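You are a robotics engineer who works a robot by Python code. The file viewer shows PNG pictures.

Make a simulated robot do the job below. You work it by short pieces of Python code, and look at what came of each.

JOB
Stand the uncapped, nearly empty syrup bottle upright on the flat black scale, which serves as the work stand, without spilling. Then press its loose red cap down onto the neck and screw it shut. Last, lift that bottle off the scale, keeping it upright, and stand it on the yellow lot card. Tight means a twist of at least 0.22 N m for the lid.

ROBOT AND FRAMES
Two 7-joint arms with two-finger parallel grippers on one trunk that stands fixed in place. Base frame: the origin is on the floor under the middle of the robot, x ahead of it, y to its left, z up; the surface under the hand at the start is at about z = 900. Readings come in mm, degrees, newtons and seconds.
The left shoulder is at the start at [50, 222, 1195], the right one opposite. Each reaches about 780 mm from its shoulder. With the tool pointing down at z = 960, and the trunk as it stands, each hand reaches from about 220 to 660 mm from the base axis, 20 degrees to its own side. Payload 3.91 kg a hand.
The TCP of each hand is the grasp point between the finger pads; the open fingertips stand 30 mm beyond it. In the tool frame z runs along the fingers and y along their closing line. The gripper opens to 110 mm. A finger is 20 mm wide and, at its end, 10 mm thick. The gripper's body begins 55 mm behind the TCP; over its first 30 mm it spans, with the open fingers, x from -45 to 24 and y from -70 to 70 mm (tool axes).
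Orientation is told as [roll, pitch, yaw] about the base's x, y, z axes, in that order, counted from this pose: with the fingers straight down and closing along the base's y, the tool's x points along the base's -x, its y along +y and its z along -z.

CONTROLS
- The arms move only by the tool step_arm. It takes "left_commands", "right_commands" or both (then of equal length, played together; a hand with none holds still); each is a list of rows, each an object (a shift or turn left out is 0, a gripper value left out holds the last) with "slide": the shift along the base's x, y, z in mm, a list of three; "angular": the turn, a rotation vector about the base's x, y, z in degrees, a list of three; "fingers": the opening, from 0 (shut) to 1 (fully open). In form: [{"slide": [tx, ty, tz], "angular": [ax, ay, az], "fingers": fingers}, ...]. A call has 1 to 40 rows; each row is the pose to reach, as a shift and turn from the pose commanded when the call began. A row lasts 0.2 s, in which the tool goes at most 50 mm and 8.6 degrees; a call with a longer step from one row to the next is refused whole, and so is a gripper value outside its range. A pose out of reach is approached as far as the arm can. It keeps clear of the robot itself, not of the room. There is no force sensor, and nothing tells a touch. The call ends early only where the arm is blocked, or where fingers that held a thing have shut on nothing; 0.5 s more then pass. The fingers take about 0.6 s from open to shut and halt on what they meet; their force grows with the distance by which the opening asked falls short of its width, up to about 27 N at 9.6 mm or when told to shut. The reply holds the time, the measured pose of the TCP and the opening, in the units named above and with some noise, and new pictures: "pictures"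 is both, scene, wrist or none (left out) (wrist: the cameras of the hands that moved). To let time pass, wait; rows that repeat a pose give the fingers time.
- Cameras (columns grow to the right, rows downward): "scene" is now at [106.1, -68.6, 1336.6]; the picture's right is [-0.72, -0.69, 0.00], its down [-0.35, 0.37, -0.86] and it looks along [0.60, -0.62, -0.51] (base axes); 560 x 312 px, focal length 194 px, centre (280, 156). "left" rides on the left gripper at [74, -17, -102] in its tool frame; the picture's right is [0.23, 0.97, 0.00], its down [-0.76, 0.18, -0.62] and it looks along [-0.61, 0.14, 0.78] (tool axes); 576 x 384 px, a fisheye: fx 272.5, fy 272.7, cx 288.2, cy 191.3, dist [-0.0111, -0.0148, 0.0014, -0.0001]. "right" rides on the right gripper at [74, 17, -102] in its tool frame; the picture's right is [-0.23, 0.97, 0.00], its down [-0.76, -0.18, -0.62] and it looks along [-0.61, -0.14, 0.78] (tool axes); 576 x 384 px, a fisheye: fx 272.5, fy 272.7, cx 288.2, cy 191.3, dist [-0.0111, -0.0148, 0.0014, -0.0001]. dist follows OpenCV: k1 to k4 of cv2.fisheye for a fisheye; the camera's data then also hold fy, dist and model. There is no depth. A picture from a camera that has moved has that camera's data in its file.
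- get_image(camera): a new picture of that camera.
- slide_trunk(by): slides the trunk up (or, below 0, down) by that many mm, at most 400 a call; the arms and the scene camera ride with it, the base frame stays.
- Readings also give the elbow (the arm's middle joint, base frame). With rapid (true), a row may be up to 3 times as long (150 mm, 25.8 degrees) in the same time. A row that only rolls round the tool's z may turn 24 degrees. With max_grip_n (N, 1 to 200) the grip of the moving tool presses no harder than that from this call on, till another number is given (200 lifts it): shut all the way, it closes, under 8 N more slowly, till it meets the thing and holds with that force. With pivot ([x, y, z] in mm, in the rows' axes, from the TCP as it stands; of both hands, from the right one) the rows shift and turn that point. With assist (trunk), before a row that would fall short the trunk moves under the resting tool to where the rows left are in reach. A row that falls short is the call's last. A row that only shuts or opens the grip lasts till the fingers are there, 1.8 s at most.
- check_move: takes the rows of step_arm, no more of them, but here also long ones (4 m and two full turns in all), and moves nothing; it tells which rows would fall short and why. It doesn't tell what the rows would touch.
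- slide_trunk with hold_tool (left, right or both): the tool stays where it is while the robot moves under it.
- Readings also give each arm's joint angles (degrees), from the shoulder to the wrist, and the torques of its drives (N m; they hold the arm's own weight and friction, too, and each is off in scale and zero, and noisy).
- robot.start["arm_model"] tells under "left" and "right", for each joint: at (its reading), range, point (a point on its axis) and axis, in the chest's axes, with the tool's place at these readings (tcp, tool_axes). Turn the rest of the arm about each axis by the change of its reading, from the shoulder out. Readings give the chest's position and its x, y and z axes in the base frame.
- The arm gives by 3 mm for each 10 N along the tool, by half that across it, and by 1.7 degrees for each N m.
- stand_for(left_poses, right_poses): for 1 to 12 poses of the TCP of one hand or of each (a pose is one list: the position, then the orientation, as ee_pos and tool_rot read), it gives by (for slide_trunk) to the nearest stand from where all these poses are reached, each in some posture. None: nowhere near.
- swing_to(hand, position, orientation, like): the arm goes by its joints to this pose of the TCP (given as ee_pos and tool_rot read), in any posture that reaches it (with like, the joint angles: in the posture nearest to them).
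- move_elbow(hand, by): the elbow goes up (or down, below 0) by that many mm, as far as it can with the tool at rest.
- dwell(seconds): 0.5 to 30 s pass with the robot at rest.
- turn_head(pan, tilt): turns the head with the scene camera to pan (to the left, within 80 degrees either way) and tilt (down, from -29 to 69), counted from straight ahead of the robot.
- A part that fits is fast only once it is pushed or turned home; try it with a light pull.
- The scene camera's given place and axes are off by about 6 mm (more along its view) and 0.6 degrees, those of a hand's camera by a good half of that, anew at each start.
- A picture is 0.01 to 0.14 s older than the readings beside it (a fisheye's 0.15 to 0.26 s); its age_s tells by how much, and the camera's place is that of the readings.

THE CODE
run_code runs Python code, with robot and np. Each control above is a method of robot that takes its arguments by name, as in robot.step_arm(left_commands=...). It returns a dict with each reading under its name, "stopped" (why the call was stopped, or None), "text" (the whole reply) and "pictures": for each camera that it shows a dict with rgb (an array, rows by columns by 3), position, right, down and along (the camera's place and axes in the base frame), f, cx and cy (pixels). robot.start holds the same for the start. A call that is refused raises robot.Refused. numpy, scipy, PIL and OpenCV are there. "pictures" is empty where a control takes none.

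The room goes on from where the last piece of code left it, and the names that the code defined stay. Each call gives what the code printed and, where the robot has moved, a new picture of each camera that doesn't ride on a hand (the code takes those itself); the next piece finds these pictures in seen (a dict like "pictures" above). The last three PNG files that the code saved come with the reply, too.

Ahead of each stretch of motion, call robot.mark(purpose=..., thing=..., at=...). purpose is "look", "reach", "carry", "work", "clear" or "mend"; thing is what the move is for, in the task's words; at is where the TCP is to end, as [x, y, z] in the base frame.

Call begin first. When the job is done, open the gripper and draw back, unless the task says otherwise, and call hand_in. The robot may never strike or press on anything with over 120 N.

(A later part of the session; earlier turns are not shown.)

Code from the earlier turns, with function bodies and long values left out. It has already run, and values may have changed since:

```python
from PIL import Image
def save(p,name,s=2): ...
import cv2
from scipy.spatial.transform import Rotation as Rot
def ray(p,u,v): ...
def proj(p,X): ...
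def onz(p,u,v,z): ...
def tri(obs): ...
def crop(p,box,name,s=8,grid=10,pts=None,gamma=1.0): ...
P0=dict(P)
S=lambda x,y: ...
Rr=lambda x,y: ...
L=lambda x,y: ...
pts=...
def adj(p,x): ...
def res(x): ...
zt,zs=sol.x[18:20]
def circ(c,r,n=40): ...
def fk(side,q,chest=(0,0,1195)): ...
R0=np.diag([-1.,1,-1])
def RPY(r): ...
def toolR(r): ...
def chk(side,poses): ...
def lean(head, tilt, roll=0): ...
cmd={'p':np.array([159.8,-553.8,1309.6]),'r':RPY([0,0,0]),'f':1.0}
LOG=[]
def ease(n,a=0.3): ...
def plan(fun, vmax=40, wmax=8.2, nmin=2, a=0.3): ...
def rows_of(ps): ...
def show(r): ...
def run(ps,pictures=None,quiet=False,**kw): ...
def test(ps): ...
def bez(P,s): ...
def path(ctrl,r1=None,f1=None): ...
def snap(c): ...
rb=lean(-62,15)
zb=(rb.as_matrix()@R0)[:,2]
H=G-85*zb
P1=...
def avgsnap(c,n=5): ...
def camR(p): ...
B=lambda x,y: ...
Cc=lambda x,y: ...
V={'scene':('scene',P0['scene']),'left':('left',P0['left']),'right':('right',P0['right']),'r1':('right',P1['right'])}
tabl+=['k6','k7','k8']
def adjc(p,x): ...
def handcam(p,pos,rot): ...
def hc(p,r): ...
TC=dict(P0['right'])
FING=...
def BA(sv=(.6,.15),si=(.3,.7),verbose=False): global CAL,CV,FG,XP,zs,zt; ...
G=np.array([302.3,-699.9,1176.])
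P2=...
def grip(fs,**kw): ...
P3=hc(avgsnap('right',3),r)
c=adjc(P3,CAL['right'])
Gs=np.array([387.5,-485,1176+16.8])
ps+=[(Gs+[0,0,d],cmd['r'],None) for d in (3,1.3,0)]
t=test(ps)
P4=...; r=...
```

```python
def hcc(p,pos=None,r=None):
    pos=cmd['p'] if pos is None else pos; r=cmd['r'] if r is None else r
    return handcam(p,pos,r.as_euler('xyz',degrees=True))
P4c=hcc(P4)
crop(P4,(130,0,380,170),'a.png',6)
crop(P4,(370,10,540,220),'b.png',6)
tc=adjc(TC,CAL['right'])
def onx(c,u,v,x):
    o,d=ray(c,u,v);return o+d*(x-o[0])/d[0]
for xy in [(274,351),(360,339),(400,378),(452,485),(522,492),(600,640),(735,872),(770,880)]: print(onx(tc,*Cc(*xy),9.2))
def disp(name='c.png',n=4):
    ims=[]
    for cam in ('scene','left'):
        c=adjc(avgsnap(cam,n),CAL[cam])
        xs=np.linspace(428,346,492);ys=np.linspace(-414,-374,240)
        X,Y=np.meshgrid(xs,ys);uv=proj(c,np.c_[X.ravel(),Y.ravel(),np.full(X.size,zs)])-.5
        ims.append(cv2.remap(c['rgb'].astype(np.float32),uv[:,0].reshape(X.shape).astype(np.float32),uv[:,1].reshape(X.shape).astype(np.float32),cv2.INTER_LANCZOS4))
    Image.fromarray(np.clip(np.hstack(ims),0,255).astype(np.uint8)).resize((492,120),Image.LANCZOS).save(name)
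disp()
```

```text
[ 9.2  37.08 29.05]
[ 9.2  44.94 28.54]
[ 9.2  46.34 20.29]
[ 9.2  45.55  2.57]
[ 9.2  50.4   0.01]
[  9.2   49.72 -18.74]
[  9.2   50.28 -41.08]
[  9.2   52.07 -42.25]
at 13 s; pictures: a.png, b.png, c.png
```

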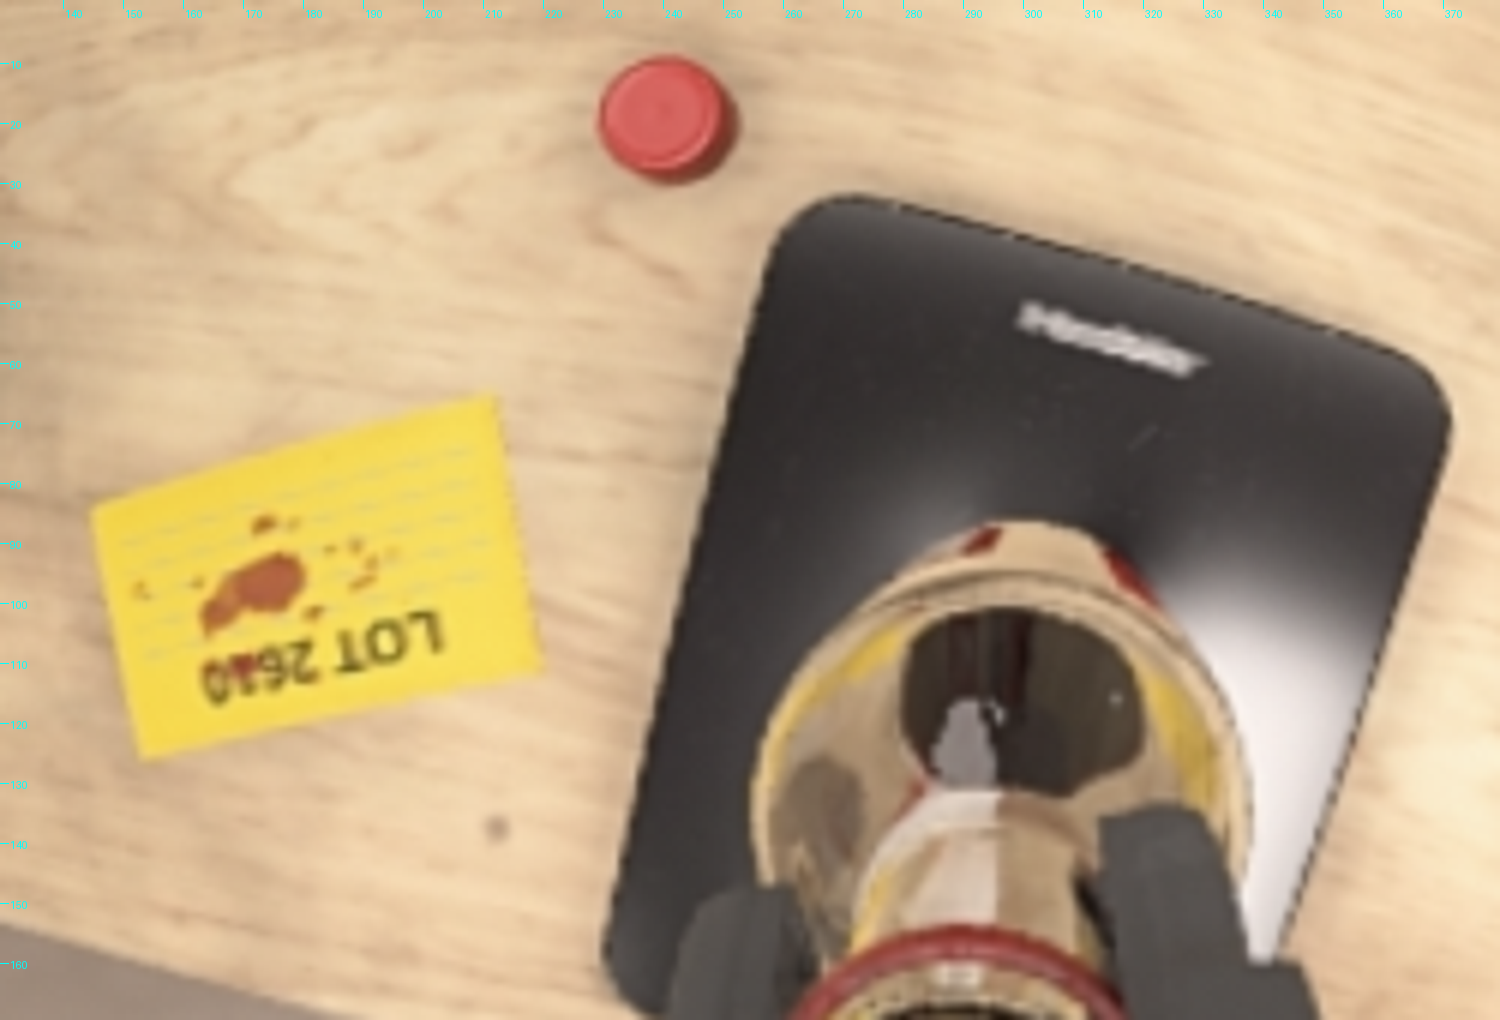

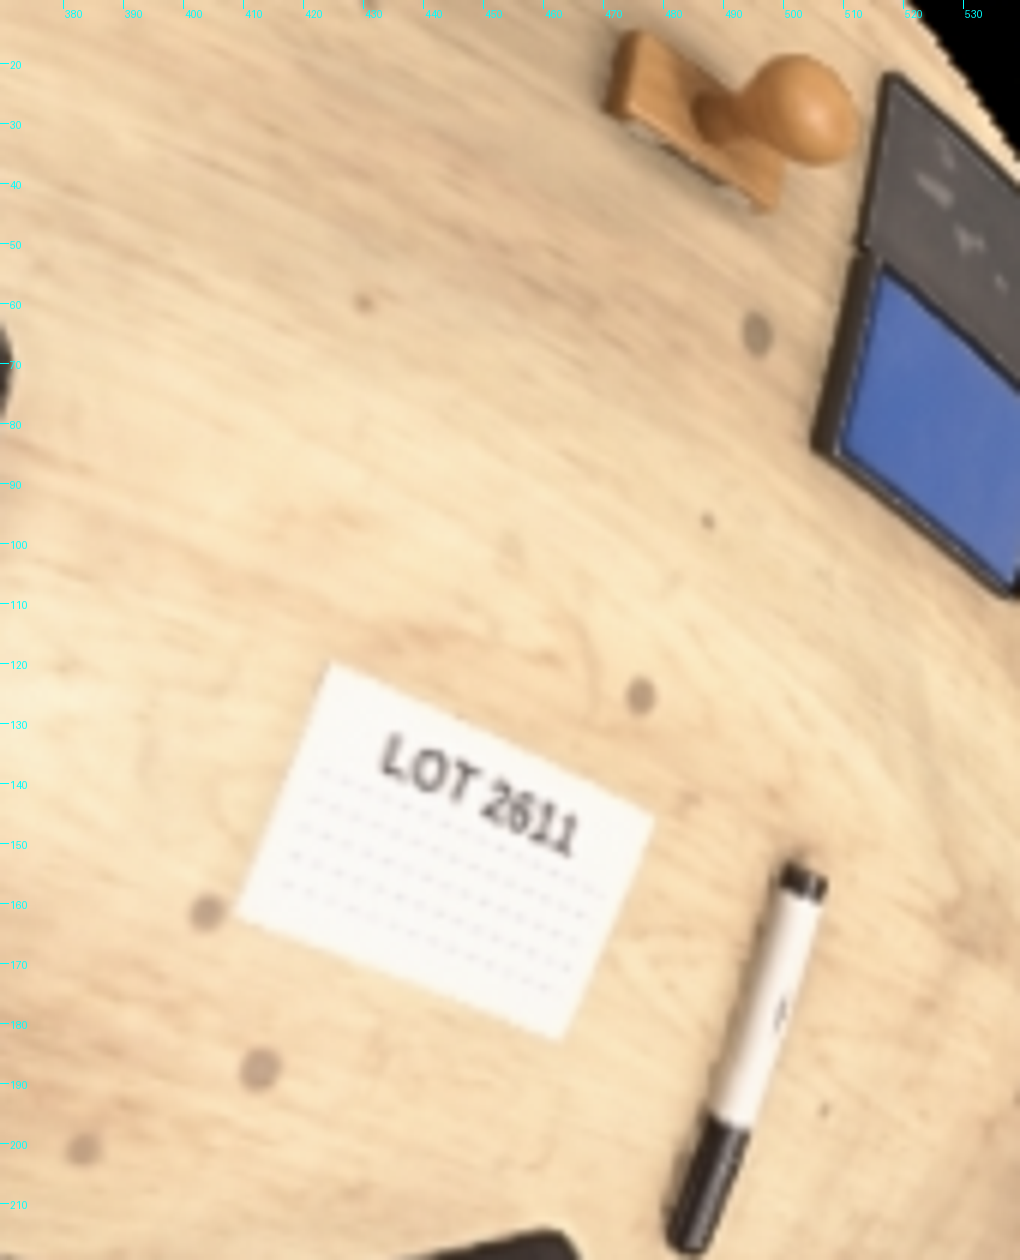

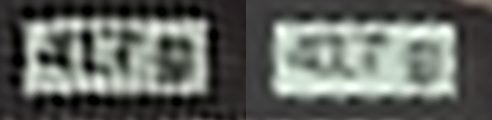

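```python
A4=lambda x,y:(130+x/6,y/6); B4=lambda x,y:(370+x/6,10+y/6)
V['r4']=('right',P4c)
V['r1']=('right',hcc(P1['right'],H,rb)); V['right']=('right',hcc(P0['right'],np.array([159.8,-553.8,1309.6]),RPY([0,0,0])))
for n,uv in dict(A=A4(88,511),B=A4(494,393),C=A4(546,672),D=A4(140,763),cap=A4(662,114),k1=A4(497,828),p1=B4(331,660),p2=B4(236,915),k3=B4(207,913),k4=B4(260,1069),k5=B4(84,1150),k6=B4(757,334),ball=B4(803,109)).items(): pts[n]['r4']=uv
V['r2']=('right',hcc(P2,G,rb))
pts['mouth']['r2']=(200+445/5,80+619/5); pts['p1']['r2']=(200+676/5,80+730/5); pts['k8']=dict(r2=(200+732/5,80+167/5),r1=Cc(151,412),r4=B4(364,302)); 
FING+=[(1,-1,54.3,(200+197/5,80+357/5)),(1,1,54.3,(200+686/5,80+260/5)),(1,-1,27,(200+314/5,80+335/5)),(1,1,27,(200+565/5,80+282/5))]
BA()
c=CV['r4']
print('scale corner',np.array([onz(c,*A4(*xy),zs) for xy in [(722,440),(765,270),(790,220),(830,195),(880,197),(1030,235)]]))
print('cap outline top',np.array([onz(c,*A4(*xy),XP['cap'][2]) for xy in [(598,115),(665,55),(620,72),(725,95)]])-XP['cap'])
SH=np.array([50,-222.2,1195]);BOT=np.array([387,-485])
def brad(z): return np.interp(z-915,[0,170,225,240,296],[34,34,16,14,14])
def bdist(X):
    zs_=np.linspace(915,1211,60); rho=np.hypot(X[:,0]-BOT[0],X[:,1]-BOT[1])
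    return np.min(np.hypot(np.maximum(rho[:,None]-brad(zs_)[None],0),X[:,2:3]-zs_[None]))
def elbow(W,sw):
    d=np.linalg.norm(W-SH);u=(W-SH)/d;a=(298**2-289**2+d*d)/(2*d);h=np.sqrt(max(298**2-a*a,0))
    n=np.cross([0,0,1],u);n/=np.linalg.norm(n);up=np.cross(u,n)
    return SH+a*u+h*(np.cos(np.radians(sw))*up+np.sin(np.radians(sw))*n)
def swivel(r):
    W=np.array(r['right_ee_pos'])-190*toolR(r['right_tool_rot'])[:,2];u=(W-SH)/np.linalg.norm(W-SH);n=np.cross([0,0,1],u);n/=np.linalg.norm(n);e=np.array(r['right_elbow'])-SH
    return np.degrees(np.arctan2(e@n,e@np.cross(u,n)))
print([round(swivel(r)) for r in [robot.start]+LOG])
box=np.array([[x,y,z] for x in (-48,0,30) for y in np.linspace(-72,72,7) for z in np.linspace(-140,-55,5)])
def clear(p,r,sw):
    T=r.as_matrix()@R0;W=p-190*T[:,2];E=elbow(W,sw)
    return round(np.linalg.norm(W-SH)),round(bdist(np.linspace(E,W,30))),round(bdist(p+box@T.T))
def cappose(h,t):
    r=lean(h,t);T=r.as_matrix()@R0
    tip=np.array([XP['cap'][0],XP['cap'][1],zt+2.5+9.5*np.sin(np.radians(t))])+4*np.array([np.cos(np.radians(h)),np.sin(np.radians(h)),0])
    return tip-30*T[:,2],r
for t in (30,40,45,50):
    for h in (-95,-100,-105,-110): print(t,h,[clear(*cappose(h,t),sw) for sw in (0,30,60)])
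```

```text
cost 339.02473589956134 144
[[ 2.18  3.98 14.12 -0.03 -0.04  0.09 -0.03 -0.33 -0.44]
 [ 0.5   0.56 -0.78 -0.07  0.02 -0.05 -0.07 -0.02 -0.18]
 [-1.36 -2.91 -0.19 -0.2   0.06  0.   -0.28 -0.02  0.2 ]] zt,zs 895.9876379754417 913.1615502620737 [ 9.2   0.35 29.76]
[[ 0.05  0.08  0.09 -0.   -0.01  0.01]
 [ 0.04  0.04 -0.03 -0.03  0.01 -0.02]
 [-0.05 -0.1  -0.03 -0.01 -0.   -0.24]
 [-0.18 -0.09 -0.05 -0.14 -0.01  0.58]
 [-0.22 -0.08 -0.34  0.11  0.13 -0.02]
 [ 0.29  0.23  0.3  -0.07 -0.05 -0.07]]
fing res [ 0.12  0.13 -0.4   0.33 -1.71  1.12 -0.01 -0.1   0.82 -0.16  0.2   0.18  0.5  -0.49  0.13 -0.62 -0.24 -0.23] cam in tool [  76.64   16.22 -100.34]
cap [ 509.6  -600.51  912.97] {'scene': [0.1, -0.2], 'right': [0.3, 0.0], 'left': [-0.1, -0.1], 'r1': [0.3, -0.2], 'r4': [-0.2, 0.0]}
p1 [ 192.33 -536.63  896.47] {'scene': [-0.1, 0.3], 'right': [-0.2, -0.0], 'r1': [-0.5, 0.4], 'r4': [-0.4, 0.4], 'r2': [0.9, -1.6]}
mouth [ 302.49 -700.2  1193.77] {'r1': [-0.1, -0.1], 'right': [0.2, 0.1], 'r2': [0.1, 0.0]}
k8 [ 214.29 -635.72  895.61] {'r2': [-2.4, 54.3], 'r1': [0.6, -0.4], 'r4': [0.6, -0.7]}
scale corner [[ 473.05 -522.73  913.16]
 [ 473.76 -566.31  913.16]
 [ 471.23 -579.92  913.16]
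 [ 463.59 -588.24  913.16]
 [ 451.91 -590.49  913.16]
 [ 415.27 -590.24  913.16]]
cap outline top [[ 15.52   2.8    0.  ]
 [  3.36 -15.66   0.  ]
 [ 13.22  -9.35   0.  ]
 [-14.18  -7.82   0.  ]]
[65, 43, 43, 42, 56]
30 -95 [(552, 44, 26), (552, 63, 26), (552, 69, 26)]
30 -100 [(560, 47, 35), (560, 64, 35), (560, 70, 35)]
30 -105 [(569, 48, 42), (569, 63, 42), (569, 69, 42)]
30 -110 [(578, 48, 49), (578, 59, 49), (578, 64, 49)]
40 -95 [(544, 63, 26), (544, 77, 26), (544, 83, 26)]
40 -100 [(555, 66, 35), (555, 80, 35), (555, 86, 35)]
40 -105 [(566, 67, 42), (566, 80, 42), (566, 86, 42)]
40 -110 [(578, 65, 49), (578, 76, 49), (578, 81, 49)]
45 -95 [(542, 69, 26), (542, 83, 26), (542, 91, 26)]
45 -100 [(554, 72, 35), (554, 87, 35), (554, 94, 35)]
45 -105 [(566, 73, 42), (566, 87, 42), (566, 94, 42)]
45 -110 [(579, 71, 49), (579, 81, 49), (579, 87, 49)]
50 -95 [(541, 75, 26), (541, 90, 26), (541, 99, 26)]
50 -100 [(554, 78, 35), (554, 93, 35), (554, 103, 35)]
50 -105 [(568, 79, 42), (568, 93, 42), (568, 101, 42)]
50 -110 [(581, 76, 49), (581, 86, 49), (581, 92, 49)]
at 13 s; pictures: none, as the robot has not moved
```

```python
del pts['k8']['r2']
robot.mark(purpose='clear',thing='syrup bottle standing on the scale',at=[387.5,-485,1260])
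r=grip([0.32,0.44]); R5=r; P5=hcc(avgsnap('right',3))
crop(P5,(240,140,340,240),'a.png',10); crop(P2,(240,140,340,240),'b.png',10); disp()
```

```text
t 14.2 stopped None 
 pos [388.0, -484.9, 1193.2] rot [0.0, 15.2, 118.0] open 48.0 
 q [132.7, -14.1, 105.1, 95.5, 52.3, 69.7, -12.3] 
 tau [10.24, -2.55, -5.47, -3.14, -0.08, -0.32, 0.04] elbow [270.9, -169.9, 1392.8] chest [-0.2, -0.6, 1195.1] 
 cmd [ 387.5 -485.  1192.8] [  0.  15. 118.]
at 14 s; pictures: scene, a.png, b.png, c.png
```

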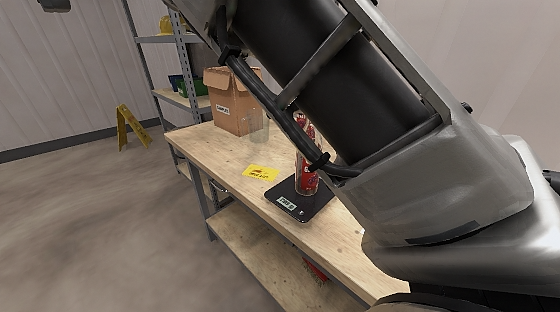

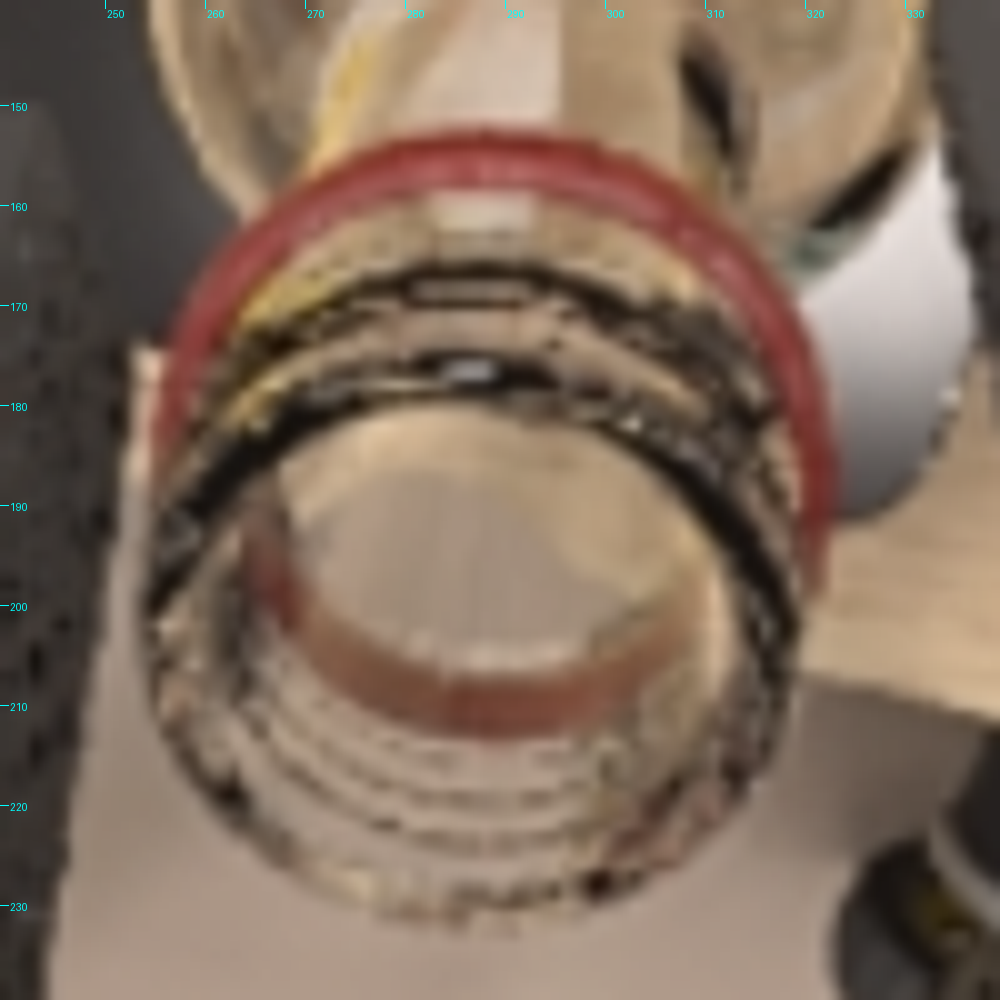

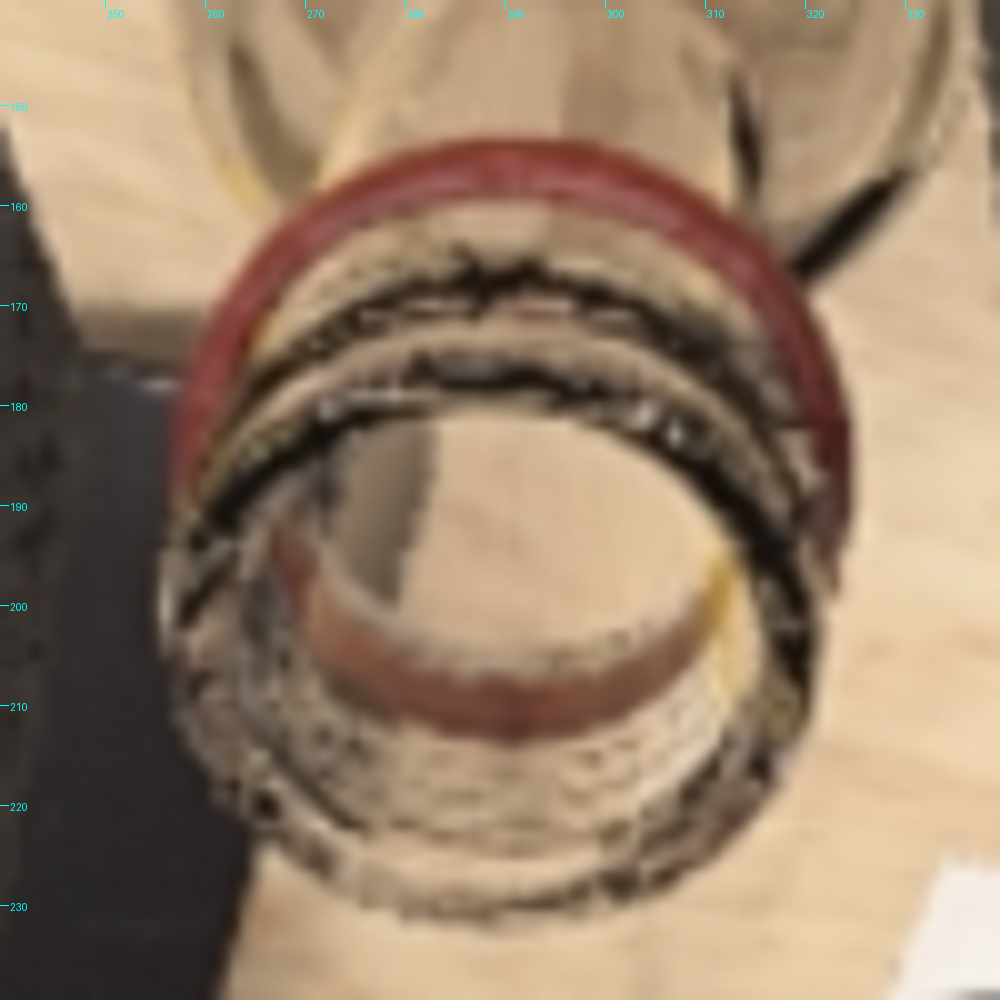

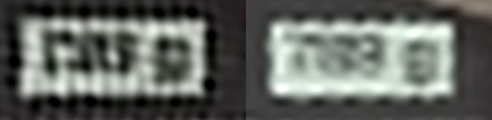

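```python
V['r5']=('right',P5); MOUTH5=(286.7,203.3)
c5=adjc(P5,CAL['right']); print('mouth now',onz(c5,*MOUTH5,1210.3))
Gc,rc=cappose(-105,45); Gc[2]+=2.5
Hc=Gc+[8,25,165]
p0=cmd['p'].copy(); r0=cmd['r']; rv=(rc*r0.inv()).as_rotvec()
from scipy.interpolate import CubicSpline, PchipInterpolator
def via(ts,P,rots,fs=None):
    sp=PchipInterpolator(ts,np.array(P,float)); r0=cmd['r']
    sr=PchipInterpolator(ts,np.array(rots,float)); sf=None if fs is None else PchipInterpolator(ts,fs)
    return lambda s:(sp(s),Rot.from_rotvec(sr(s))*r0,None if sf is None else float(sf(s)))
fun=via([0,.18,.36,.58,.75,1],[p0,p0+[0,0,58],[435,-510,1280],[510,-550,1255],[Hc[0],Hc[1],1200],Hc],[rv*k for k in (0,0,.3,.72,.95,1)])
ps=plan(fun,vmax=38,a=.2)
t=test(ps);print(len(ps),Gc,Hc,t)
tipp=np.array([[x,y,z] for x in (-10,10) for y in (-36,-24,24,36) for z in (30,0,-30)])
for p,r_,f in ps: print(p,clear(p,r_,30),round(bdist(p+tipp@(r_.as_matrix()@R0).T)))
```

```text
mouth now [ 388.96 -485.41 1210.3 ]
15 [ 514.05 -583.88  928.92] [ 522.05 -558.88 1093.92] every row is in reach
[ 387.5  -485.   1200.76] (428, 177, 43) 10
[ 387.5  -485.   1220.86] (437, 197, 63) 10
[ 387.5 -485.  1243.5] (448, 219, 86) 10
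[ 392.9  -487.83 1261.33] (461, 235, 99) 20
[ 416.65 -500.32 1276.04] (484, 246, 104) 36
[ 442.61 -513.99 1279.6 ] (506, 246, 101) 50
[ 473.92 -530.26 1273.3 ] (531, 237, 90) 70
[ 501.98 -545.22 1261.89] (554, 219, 79) 93
[ 514.08 -552.9  1246.64] (563, 202, 71) 99
[ 520.48 -557.66 1220.53] (565, 183, 66) 100
[ 522.05 -558.88 1191.38] (561, 169, 66) 99
[ 522.05 -558.88 1160.64] (556, 155, 63) 100
[ 522.05 -558.88 1128.55] (551, 143, 64) 91
[ 522.05 -558.88 1103.42] (549, 136, 56) 84
[ 522.05 -558.88 1093.92] (548, 133, 54) 83
at 14 s; pictures: scene
```

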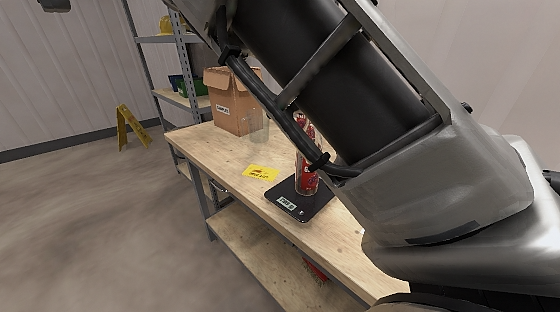

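```python
robot.mark(purpose='reach',thing='loose red cap',at=list(Gc))
r=run(ps); R6=r; P6=hcc(avgsnap('right',3)); S6=avgsnap('scene',3); L6=avgsnap('left',3)
print(swivel(r))
save(P6,'a.png',2.5); save(S6,'b.png',2.5); save(L6,'c.png',2)
```

```text
t 17.7 stopped None 
 pos [523.1, -558.7, 1094.5] rot [0.1, 44.7, 75.3] open 48.0 
 q [94.6, -1.9, 91.5, 49.0, 46.2, 69.5, 64.4] 
 tau [15.13, -0.1, -5.91, -0.27, -0.75, -0.25, -0.02] elbow [349.7, -229.7, 1216.7] chest [-0.2, 1.1, 1194.1] 
 cmd [ 522.05 -558.88 1093.92] [ 0. 45. 75.]
87.83526839338296
at 18 s; pictures: scene, a.png, b.png, c.png
```

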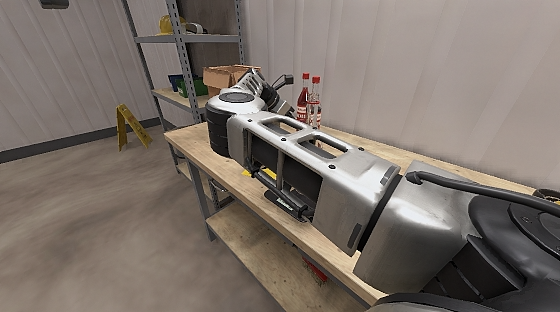

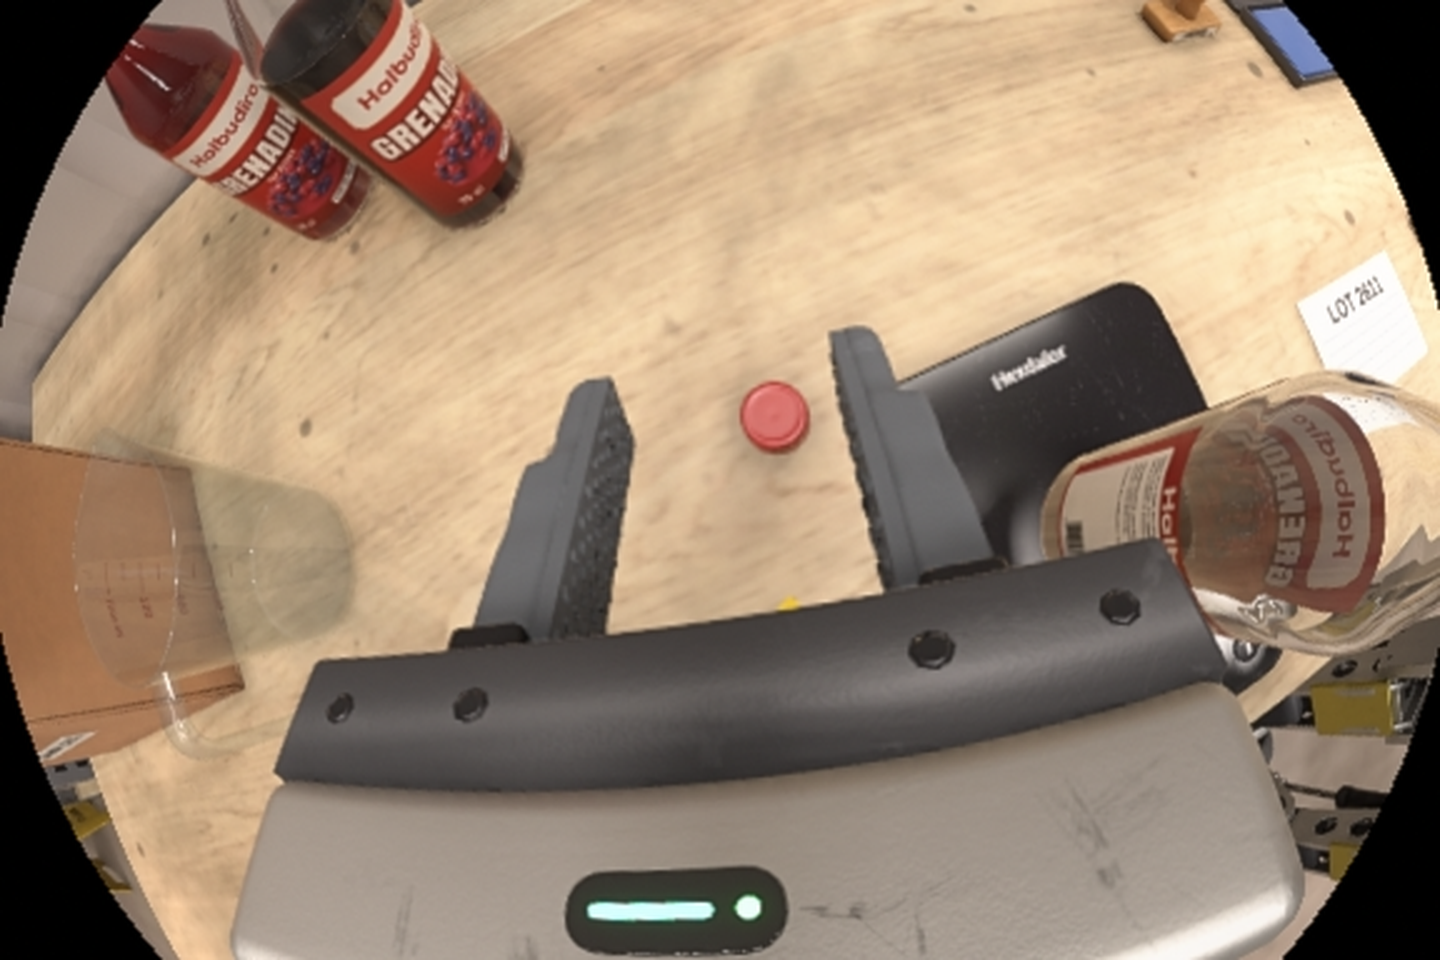

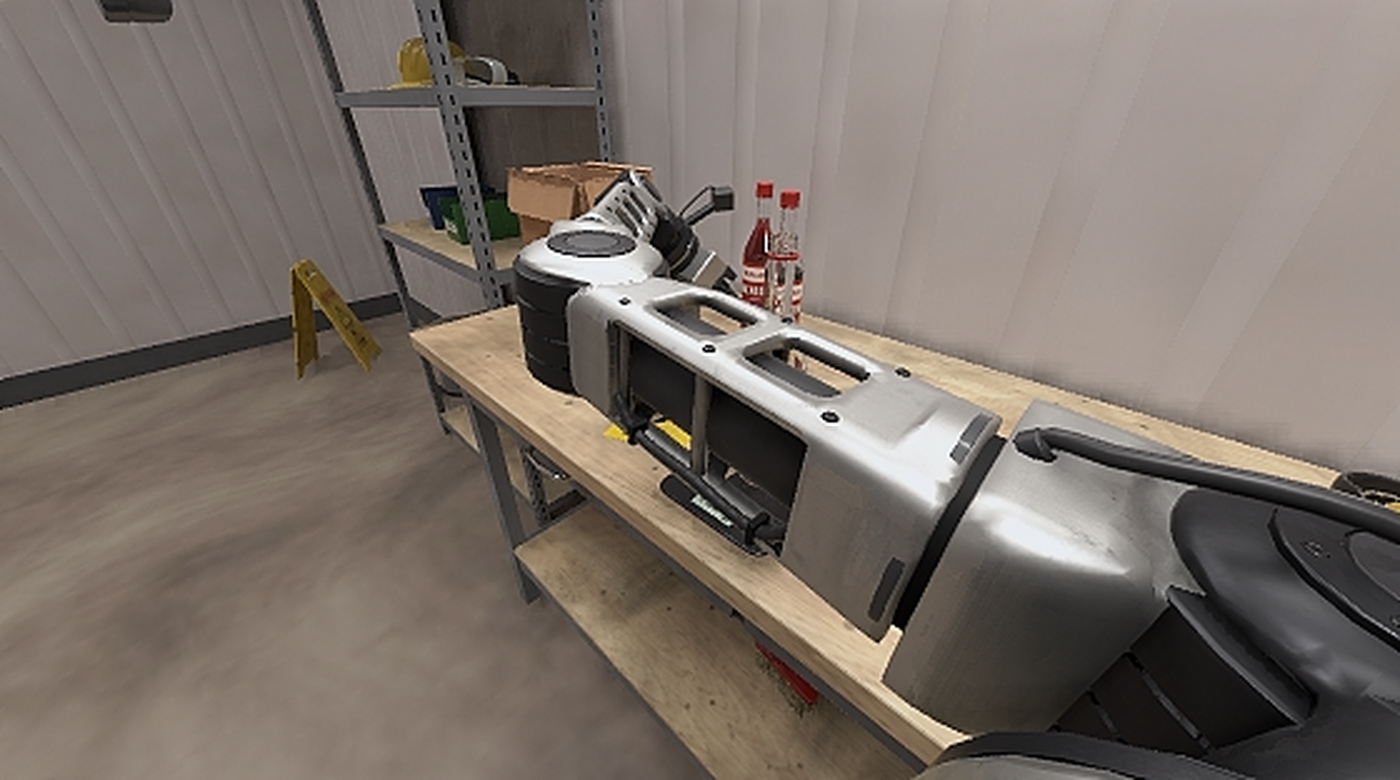

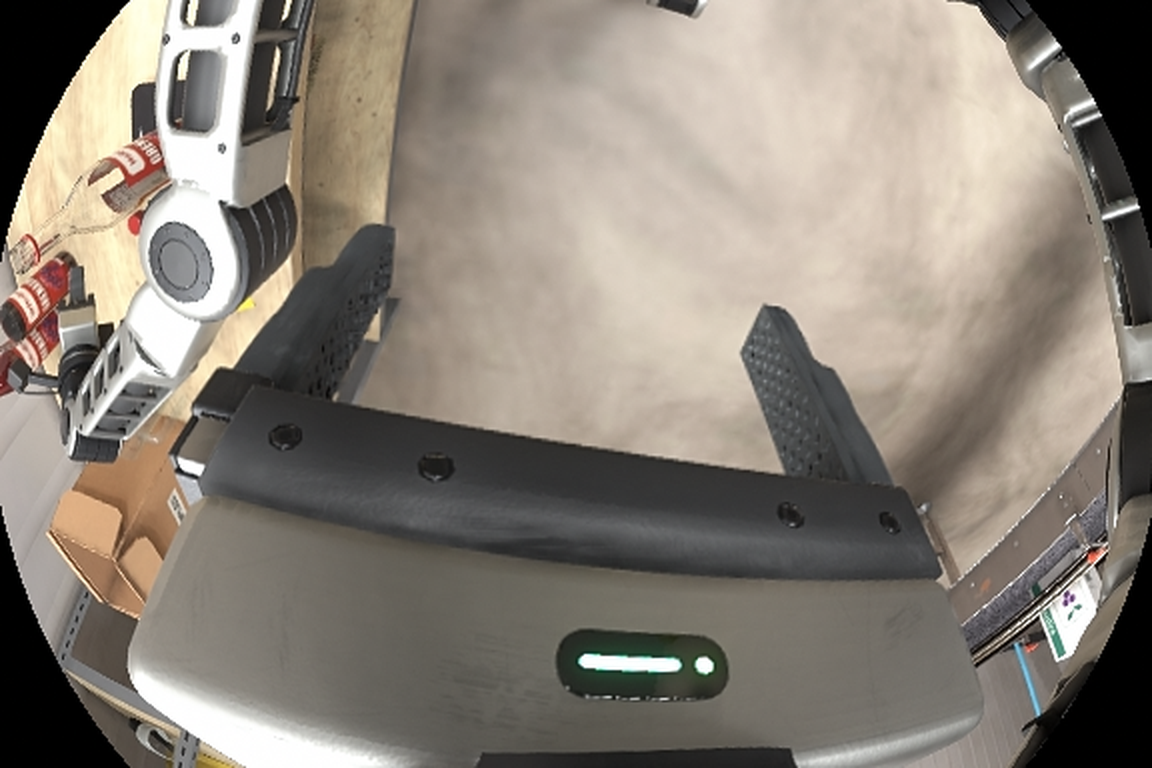

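```python
V['r6']=('right',P6)
for n,uv in dict(cap=(774.3,414),k2=(305,427),p1=(1298,297),k6=(1256,69),k8=(1091,72),B=(793,596)).items(): pts[n]['r6']=tuple(np.array(uv)/2.5)
pts['k9']=dict(r4=B4(640,696),r6=(1350/2.5,217/2.5),right=(545/2,30/2)); tabl.append('k9')
pts['k10']=dict(r4=B4(708,521),r6=(1308/2.5,143/2.5),right=(481/2,43/2)); tabl.append('k10')
if 'r5' in V: del V['r5']
BA()
c=CV['r6']; cp=XP['cap']
crop(c,(285,142,335,192),'a.png',16,pts=np.r_[proj(c,circ(cp,15.5)),proj(c,circ([cp[0],cp[1],zt],15.5))])
c=CV['r1']; crop(c,(160,103,192,135),'b.png',20,pts=np.r_[proj(c,circ(cp,15.5)),proj(c,circ([cp[0],cp[1],zt],15.5))])
c=CV['right']; crop(c,(286,183,318,215),'c.png',20,pts=np.r_[proj(c,circ(cp,15.5)),proj(c,circ([cp[0],cp[1],zt],15.5))])
print('cap by r6',onz(adjc(P6,CAL['right']),*pts['cap']['r6'],cp[2]))
```

```text
cost 990.2975859682892 162
[[ 1.72  1.32 15.4   0.06  0.07  0.06 -0.04 -0.4  -0.39]
 [-0.5   0.74 -0.58 -0.1  -0.1  -0.07 -0.08  0.25 -0.25]
 [-1.41 -2.82 -1.31 -0.32  0.13  0.04 -0.3   0.1   0.01]] zt,zs 901.8854549749717 918.5543942829613 [ 9.17  0.49 29.24]
[[ 0.04  0.03  0.09  0.01  0.01  0.01]
 [-0.04  0.05 -0.02 -0.05 -0.05 -0.03]
 [ 0.09 -0.14  0.28 -0.04 -0.04 -0.07]
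 [ 0.08 -0.3  -0.39 -0.24 -0.14  0.64]
 [-0.19  0.03 -1.27  0.11  0.1   0.07]
 [ 0.12  0.44 -0.04  0.08  0.12 -0.05]
 [ 0.49  0.43  1.08 -0.19  0.17 -0.31]]
fing res [ 0.22  0.09 -0.38  0.06 -2.04  1.12 -0.04 -0.12  0.62 -0.17  0.09  0.18  0.39 -0.51 -0.1  -0.6  -0.23 -0.27] cam in tool [  77.27   16.32 -101.27]
cap [ 508.35 -599.93  917.81] {'scene': [-0.0, 0.1], 'right': [0.5, -0.1], 'left': [0.2, -0.2], 'r1': [0.1, 0.0], 'r4': [-0.4, -0.0], 'r6': [0.0, -0.4]}
k2 [ 618.59 -638.85  901.74] {'right': [-1.0, 0.8], 'left': [-0.5, 0.2], 'scene': [0.5, -0.9], 'r1': [-0.4, -1.3], 'r6': [97.0, 7.3]}
p1 [ 192.51 -536.89  902.48] {'scene': [0.2, 0.2], 'right': [-0.7, -0.0], 'r1': [-0.2, 0.3], 'r4': [0.2, 0.0], 'r2': [0.2, -0.3], 'r6': [-0.6, 1.5]}
mouth [ 302.3  -700.28 1194.8 ] {'r1': [0.1, -0.3], 'right': [0.2, -0.1], 'r2': [-0.0, 0.1]}
k8 [ 216.42 -635.54  901.94] {'r1': [-0.1, -0.9], 'r4': [0.3, -1.8], 'r6': [39.7, 37.9]}
cap by r6 [ 509.04 -601.34  917.81]
at 18 s; pictures: a.png, b.png, c.png
```

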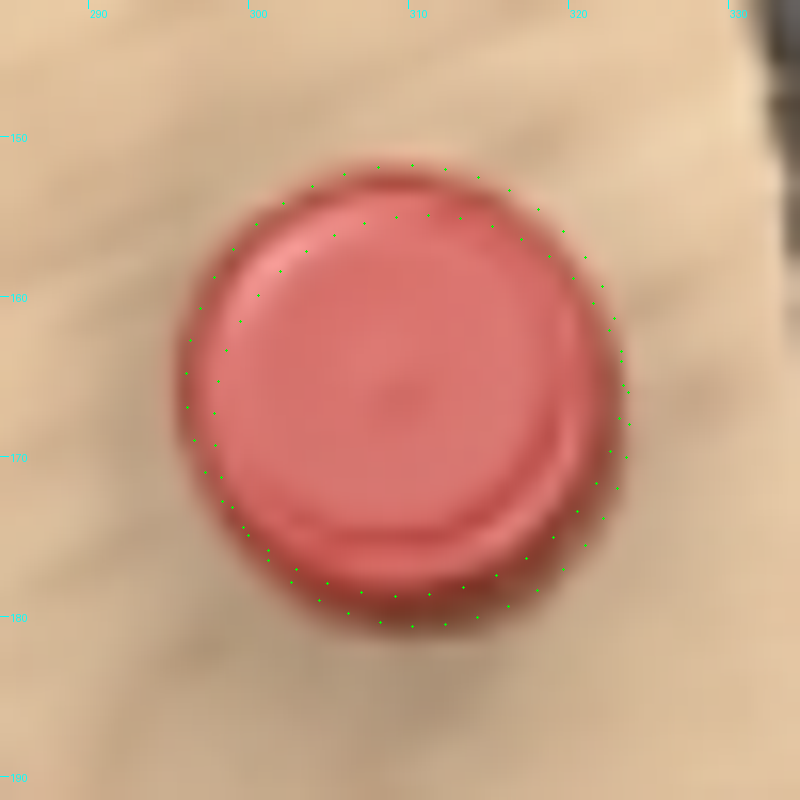

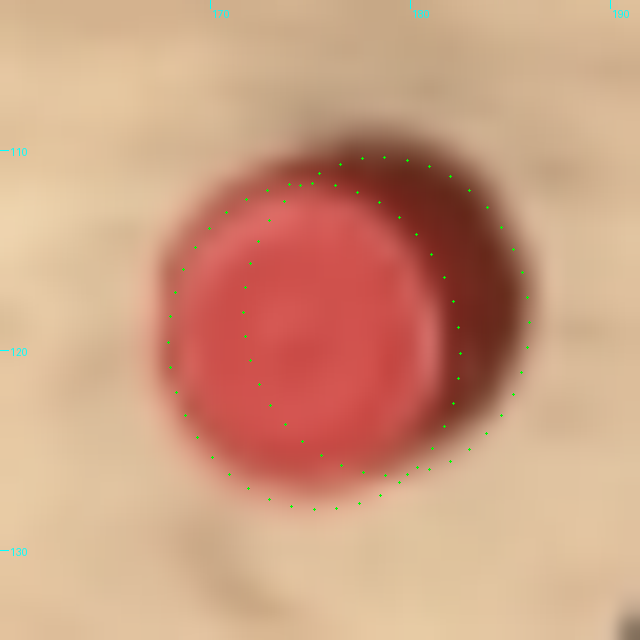

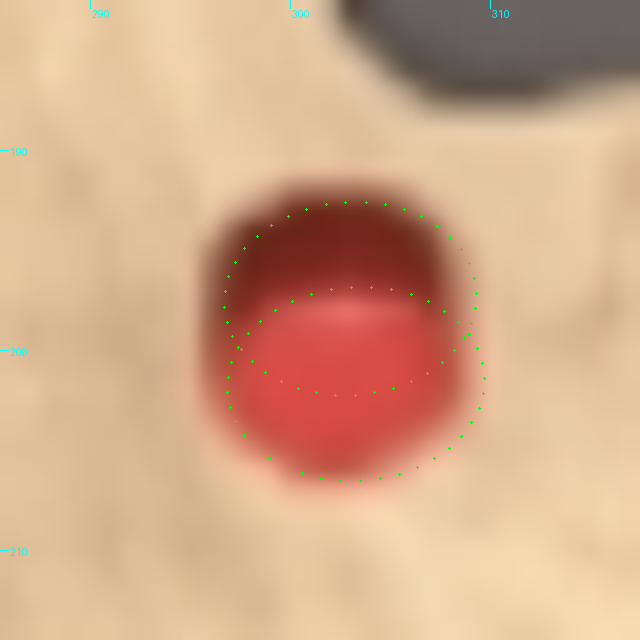

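```python
del pts['k2']['r6'],pts['k8']['r6']
import io,contextlib
with contextlib.redirect_stdout(io.StringIO()): BA()
def ortho(c,x,y,z,half,res=1.0):
    g=np.arange(-half,half+.01,res);X,Y=np.meshgrid(x+g,y+g);uv=proj(c,np.c_[X.ravel(),Y.ravel(),np.full(X.size,z)])-.5
    h,w=c['rgb'].shape[:2]
    if uv[:,0].min()<1 or uv[:,1].min()<1 or uv[:,0].max()>w-2 or uv[:,1].max()>h-2 or np.hypot(uv[:,0]-288,uv[:,1]-192).max()>282: return None
    a=cv2.remap(np.asarray(c['rgb'],np.float32).mean(2),uv[:,0].reshape(X.shape).astype(np.float32),uv[:,1].reshape(X.shape).astype(np.float32),cv2.INTER_CUBIC)
    return cv2.GaussianBlur(a,(0,0),1.3)-cv2.GaussianBlur(a,(0,0),6)
def match(ca,cb,x,y,z):
    a=ortho(ca,x,y,z,32);b=ortho(cb,x,y,z,32)
    if a is None or b is None: return None
    m=cv2.matchTemplate(b,a[8:-8,8:-8],cv2.TM_CCOEFF_NORMED);j,i=np.unravel_index(m.argmax(),m.shape)
    if m.max()<.78 or min(i,j)<1 or max(i,j)>15: return None
    g=np.array([m[j,i+1]-m[j,i-1],m[j+1,i]-m[j-1,i]])/2;xy=(m[j+1,i+1]+m[j-1,i-1]-m[j+1,i-1]-m[j-1,i+1])/4
    Hs=np.array([[m[j,i+1]+m[j,i-1]-2*m[j,i],xy],[xy,m[j+1,i]+m[j-1,i]-2*m[j,i]]])
    if np.linalg.eigvalsh(-Hs).min()<.025: return None
    return np.array([i-8,j-8])-np.linalg.solve(Hs,g)
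def automatch(vs):
    for n in [n for n in pts if n.startswith('w')]: del pts[n]; tabl.remove(n)
    cnt={v:0 for v in vs}
    for x in range(120,760,45):
        for y in range(-870,-370,45):
            best={}
            for ref in vs:
                o={}
                for v in vs:
                    if v!=ref:
                        d=match(CV[ref],CV[v],x,y,zt)
                        if d is not None: o[v]=tuple(proj(CV[v],[x+d[0],y+d[1],zt])[0])
                if o: o[ref]=tuple(proj(CV[ref],[x,y,zt])[0])
                if len(o)>len(best): best=o
            if len(best)>=3 or (len(best)==2 and vs[-1] in best):
                n=f'w{x}_{y}';pts[n]=best;tabl.append(n)
                for v in best:cnt[v]+=1
    print(cnt,len(pts))
automatch(['right','r1','r2','r4','r6'])
import time;t0=time.time();BA();print(time.time()-t0)
print('cap by r6',onz(adjc(P6,CAL['right']),*pts['cap']['r6'],XP['cap'][2]))
```

```text
{'right': 41, 'r1': 64, 'r2': 52, 'r4': 40, 'r6': 40} 98
cost 144.598502515488 486
[[ 1.52  2.01 15.54  0.04  0.05  0.08 -0.04 -0.38 -0.41]
 [-0.57  1.01 -0.52 -0.1  -0.06 -0.05 -0.04  0.18 -0.2 ]
 [-1.17 -2.28 -1.51 -0.27  0.08  0.03 -0.15  0.28  0.73]] zt,zs 899.7044270978142 916.6927734479173 [ 9.14  0.5  29.25]
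[[ 0.03  0.04  0.1   0.01  0.01  0.01]
 [-0.04  0.07 -0.02 -0.05 -0.03 -0.02]
 [ 0.09 -0.19  0.27 -0.18  0.02 -0.17]
 [ 0.16 -0.28 -0.12 -0.25 -0.12  0.65]
 [-0.08 -0.05 -1.19  0.12  0.07  0.05]
 [ 0.08  0.51 -0.23  0.14  0.19  0.04]
 [ 0.28  0.5   0.88 -0.08  0.03 -0.27]]
fing res [ 0.26  0.14 -0.38  0.08 -2.05  1.09 -0.01 -0.09  0.62 -0.2   0.09  0.2   0.39 -0.54 -0.11 -0.59 -0.23 -0.29] cam in tool [  76.92   16.48 -101.76]
cap [ 509.13 -601.02  916.56] {'scene': [0.2, -0.1], 'right': [0.1, 0.0], 'left': [-0.1, -0.1], 'r1': [0.2, -0.3], 'r4': [-0.3, -0.1], 'r6': [0.2, 0.1]}
p1 [ 192.79 -537.37  900.43] {'scene': [0.2, 0.2], 'right': [-0.7, -0.1], 'r1': [-0.1, 0.2], 'r4': [0.2, 0.1], 'r2': [0.1, -0.4], 'r6': [-0.5, 2.3]}
mouth [ 302.18 -700.25 1194.96] {'r1': [0.1, -0.3], 'right': [-0.1, -0.3], 'r2': [-0.1, 0.2]}
w300_-600 [ 298.26 -601.07  900.05] {'r6': [-2.1, 0.5], 'r4': [1.5, 0.2]}
w345_-555 [ 344.76 -554.94  901.08] {'r1': [3.5, -2.2], 'r6': [-2.0, 1.9], 'r4': [0.5, 0.5]}
5.117003679275513
cap by r6 [ 509.04 -602.18  916.56]
at 18 s; pictures: none, as the robot has not moved
```

```python
for n in ('w300_-600','w345_-555'): del pts[n]; tabl.remove(n)
Tc=rc.as_matrix()@R0; hd=np.array([np.cos(np.radians(-105)),np.sin(np.radians(-105)),0])
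Gc=np.array([509.1,-601.4,909.8])+5.5*hd-30*Tc[:,2]
ps=plan(path([Gc+[3,10,60],Gc]),vmax=32,a=.45)
t=test(ps);print(len(ps),Gc,t)
if 'every row' in t:
    r=run(ps); R7=r; P7=hcc(avgsnap('right',3)); c=adjc(P7,CAL['right']); cp=XP['cap']
    crop(c,(220,80,360,220),'a.png',7,pts=np.r_[proj(c,circ(cp,15.5)),proj(c,circ([cp[0],cp[1],zt],15.5))]); save(P7,'b.png',2); save(snap('left'),'c.png',2)
```

```text
8 [ 513.17 -586.22  931.01] every row is in reach
t 19.5 stopped None 
 pos [512.9, -586.6, 930.6] rot [0.1, 44.8, 75.1] open 48.0 
 q [77.1, 5.4, 94.4, 39.2, 51.4, 60.1, 76.0] 
 tau [14.5, 0.63, -4.87, 1.17, -0.64, -0.3, 0.0] elbow [338.1, -272.4, 1127.1] chest [-0.2, 1.1, 1194.2] 
 cmd [ 513.17 -586.22  931.01] [ 0. 45. 75.]
at 20 s; pictures: scene, a.png, b.png, c.png
```

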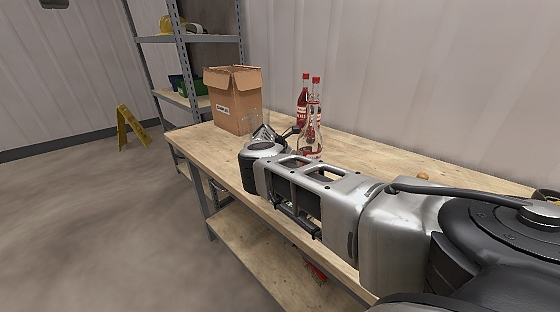

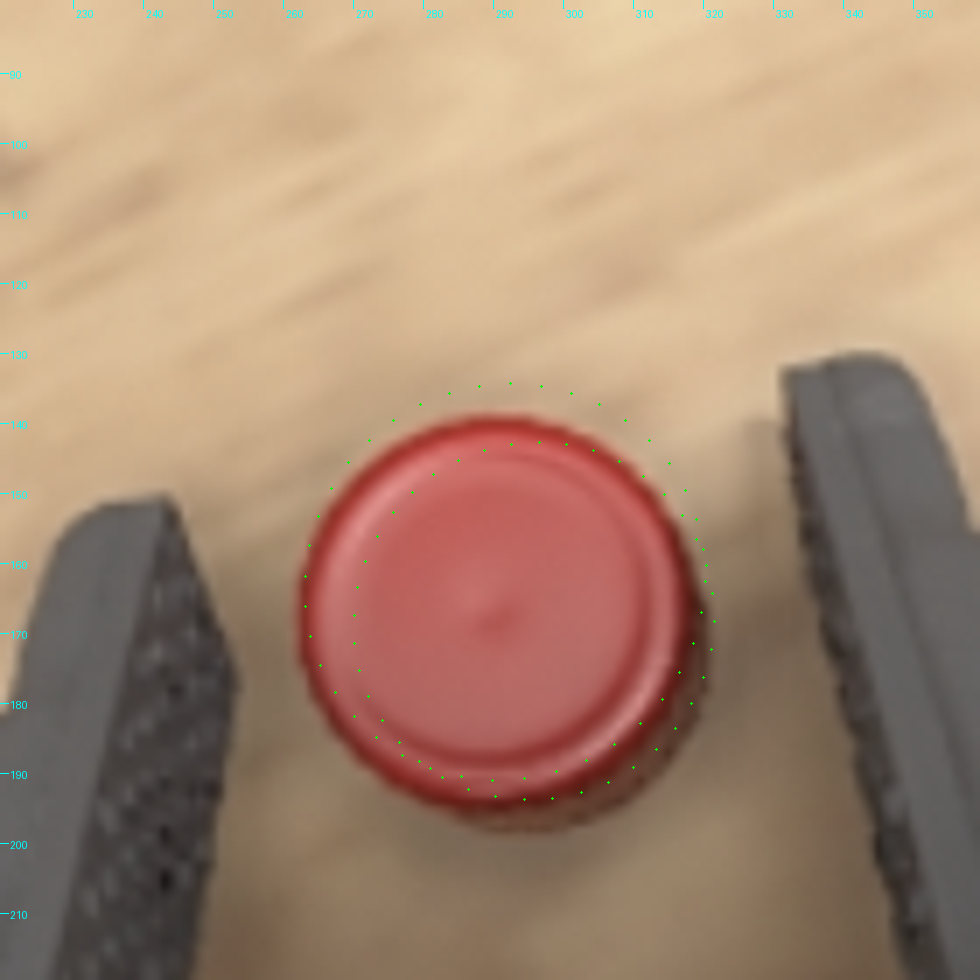

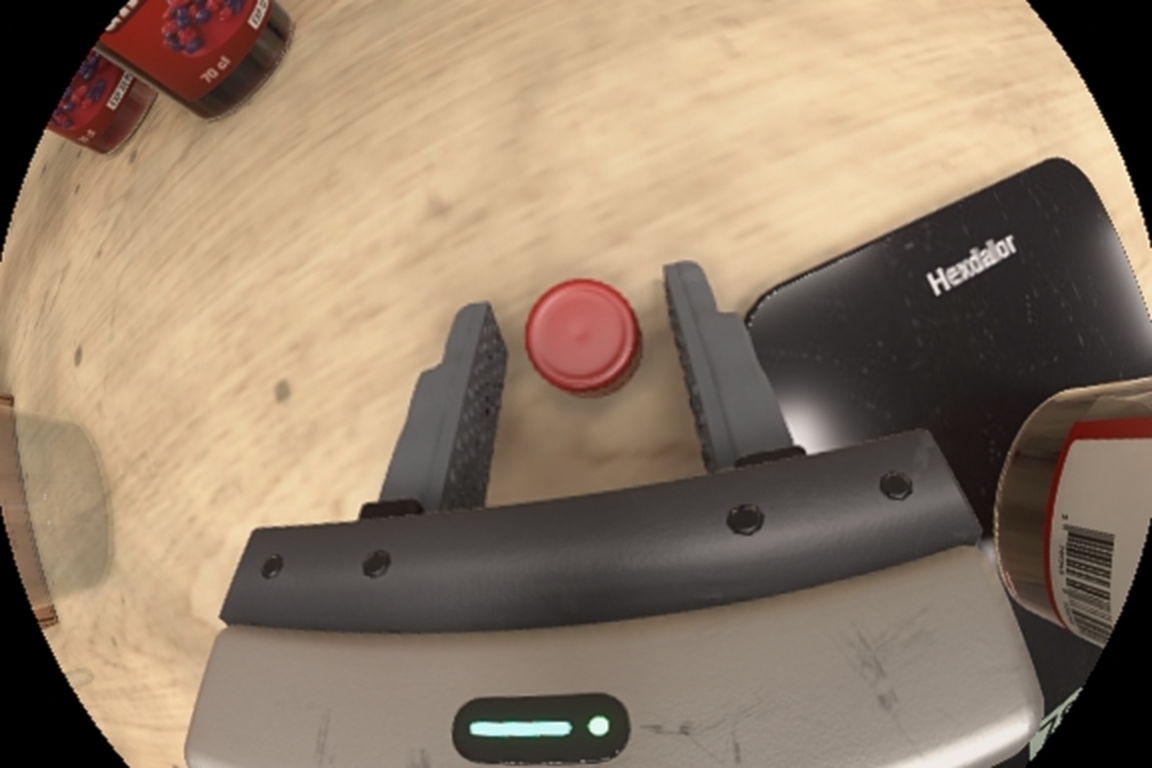

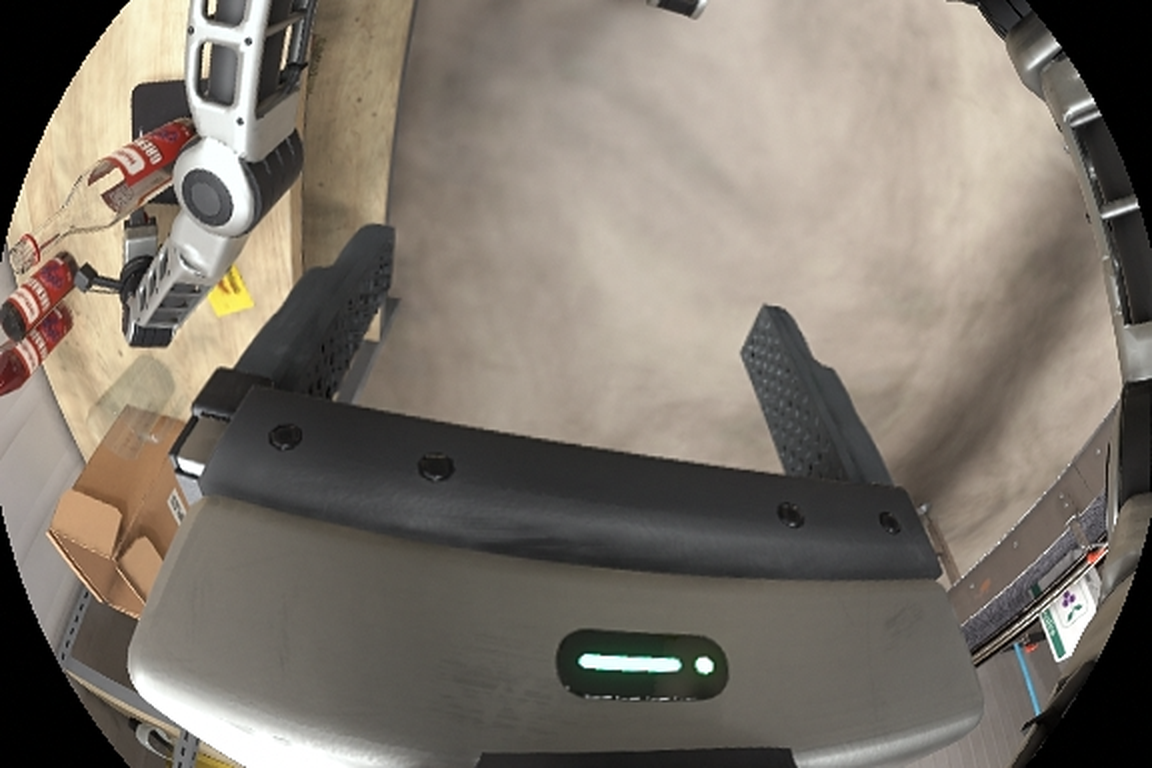

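```python
r=grip([0.32,0.0]); R8=r; P8=hcc(avgsnap('right',3))
crop(P8,(240,120,340,220),'a.png',10); crop(P7,(240,120,340,220),'b.png',10)
```

```text
t 20.5 stopped None 
 pos [513.4, -586.8, 930.5] rot [0.0, 44.8, 75.1] open 31.1 
 q [77.1, 5.6, 94.4, 38.8, 51.4, 60.3, 76.1] 
 tau [14.4, 0.68, -4.87, 1.15, -0.65, -0.28, 0.0] elbow [336.3, -272.3, 1127.7] chest [-0.2, 1.1, 1194.2] 
 cmd [ 513.17 -586.22  931.01] [ 0. 45. 75.]
at 21 s; pictures: scene, a.png, b.png
```

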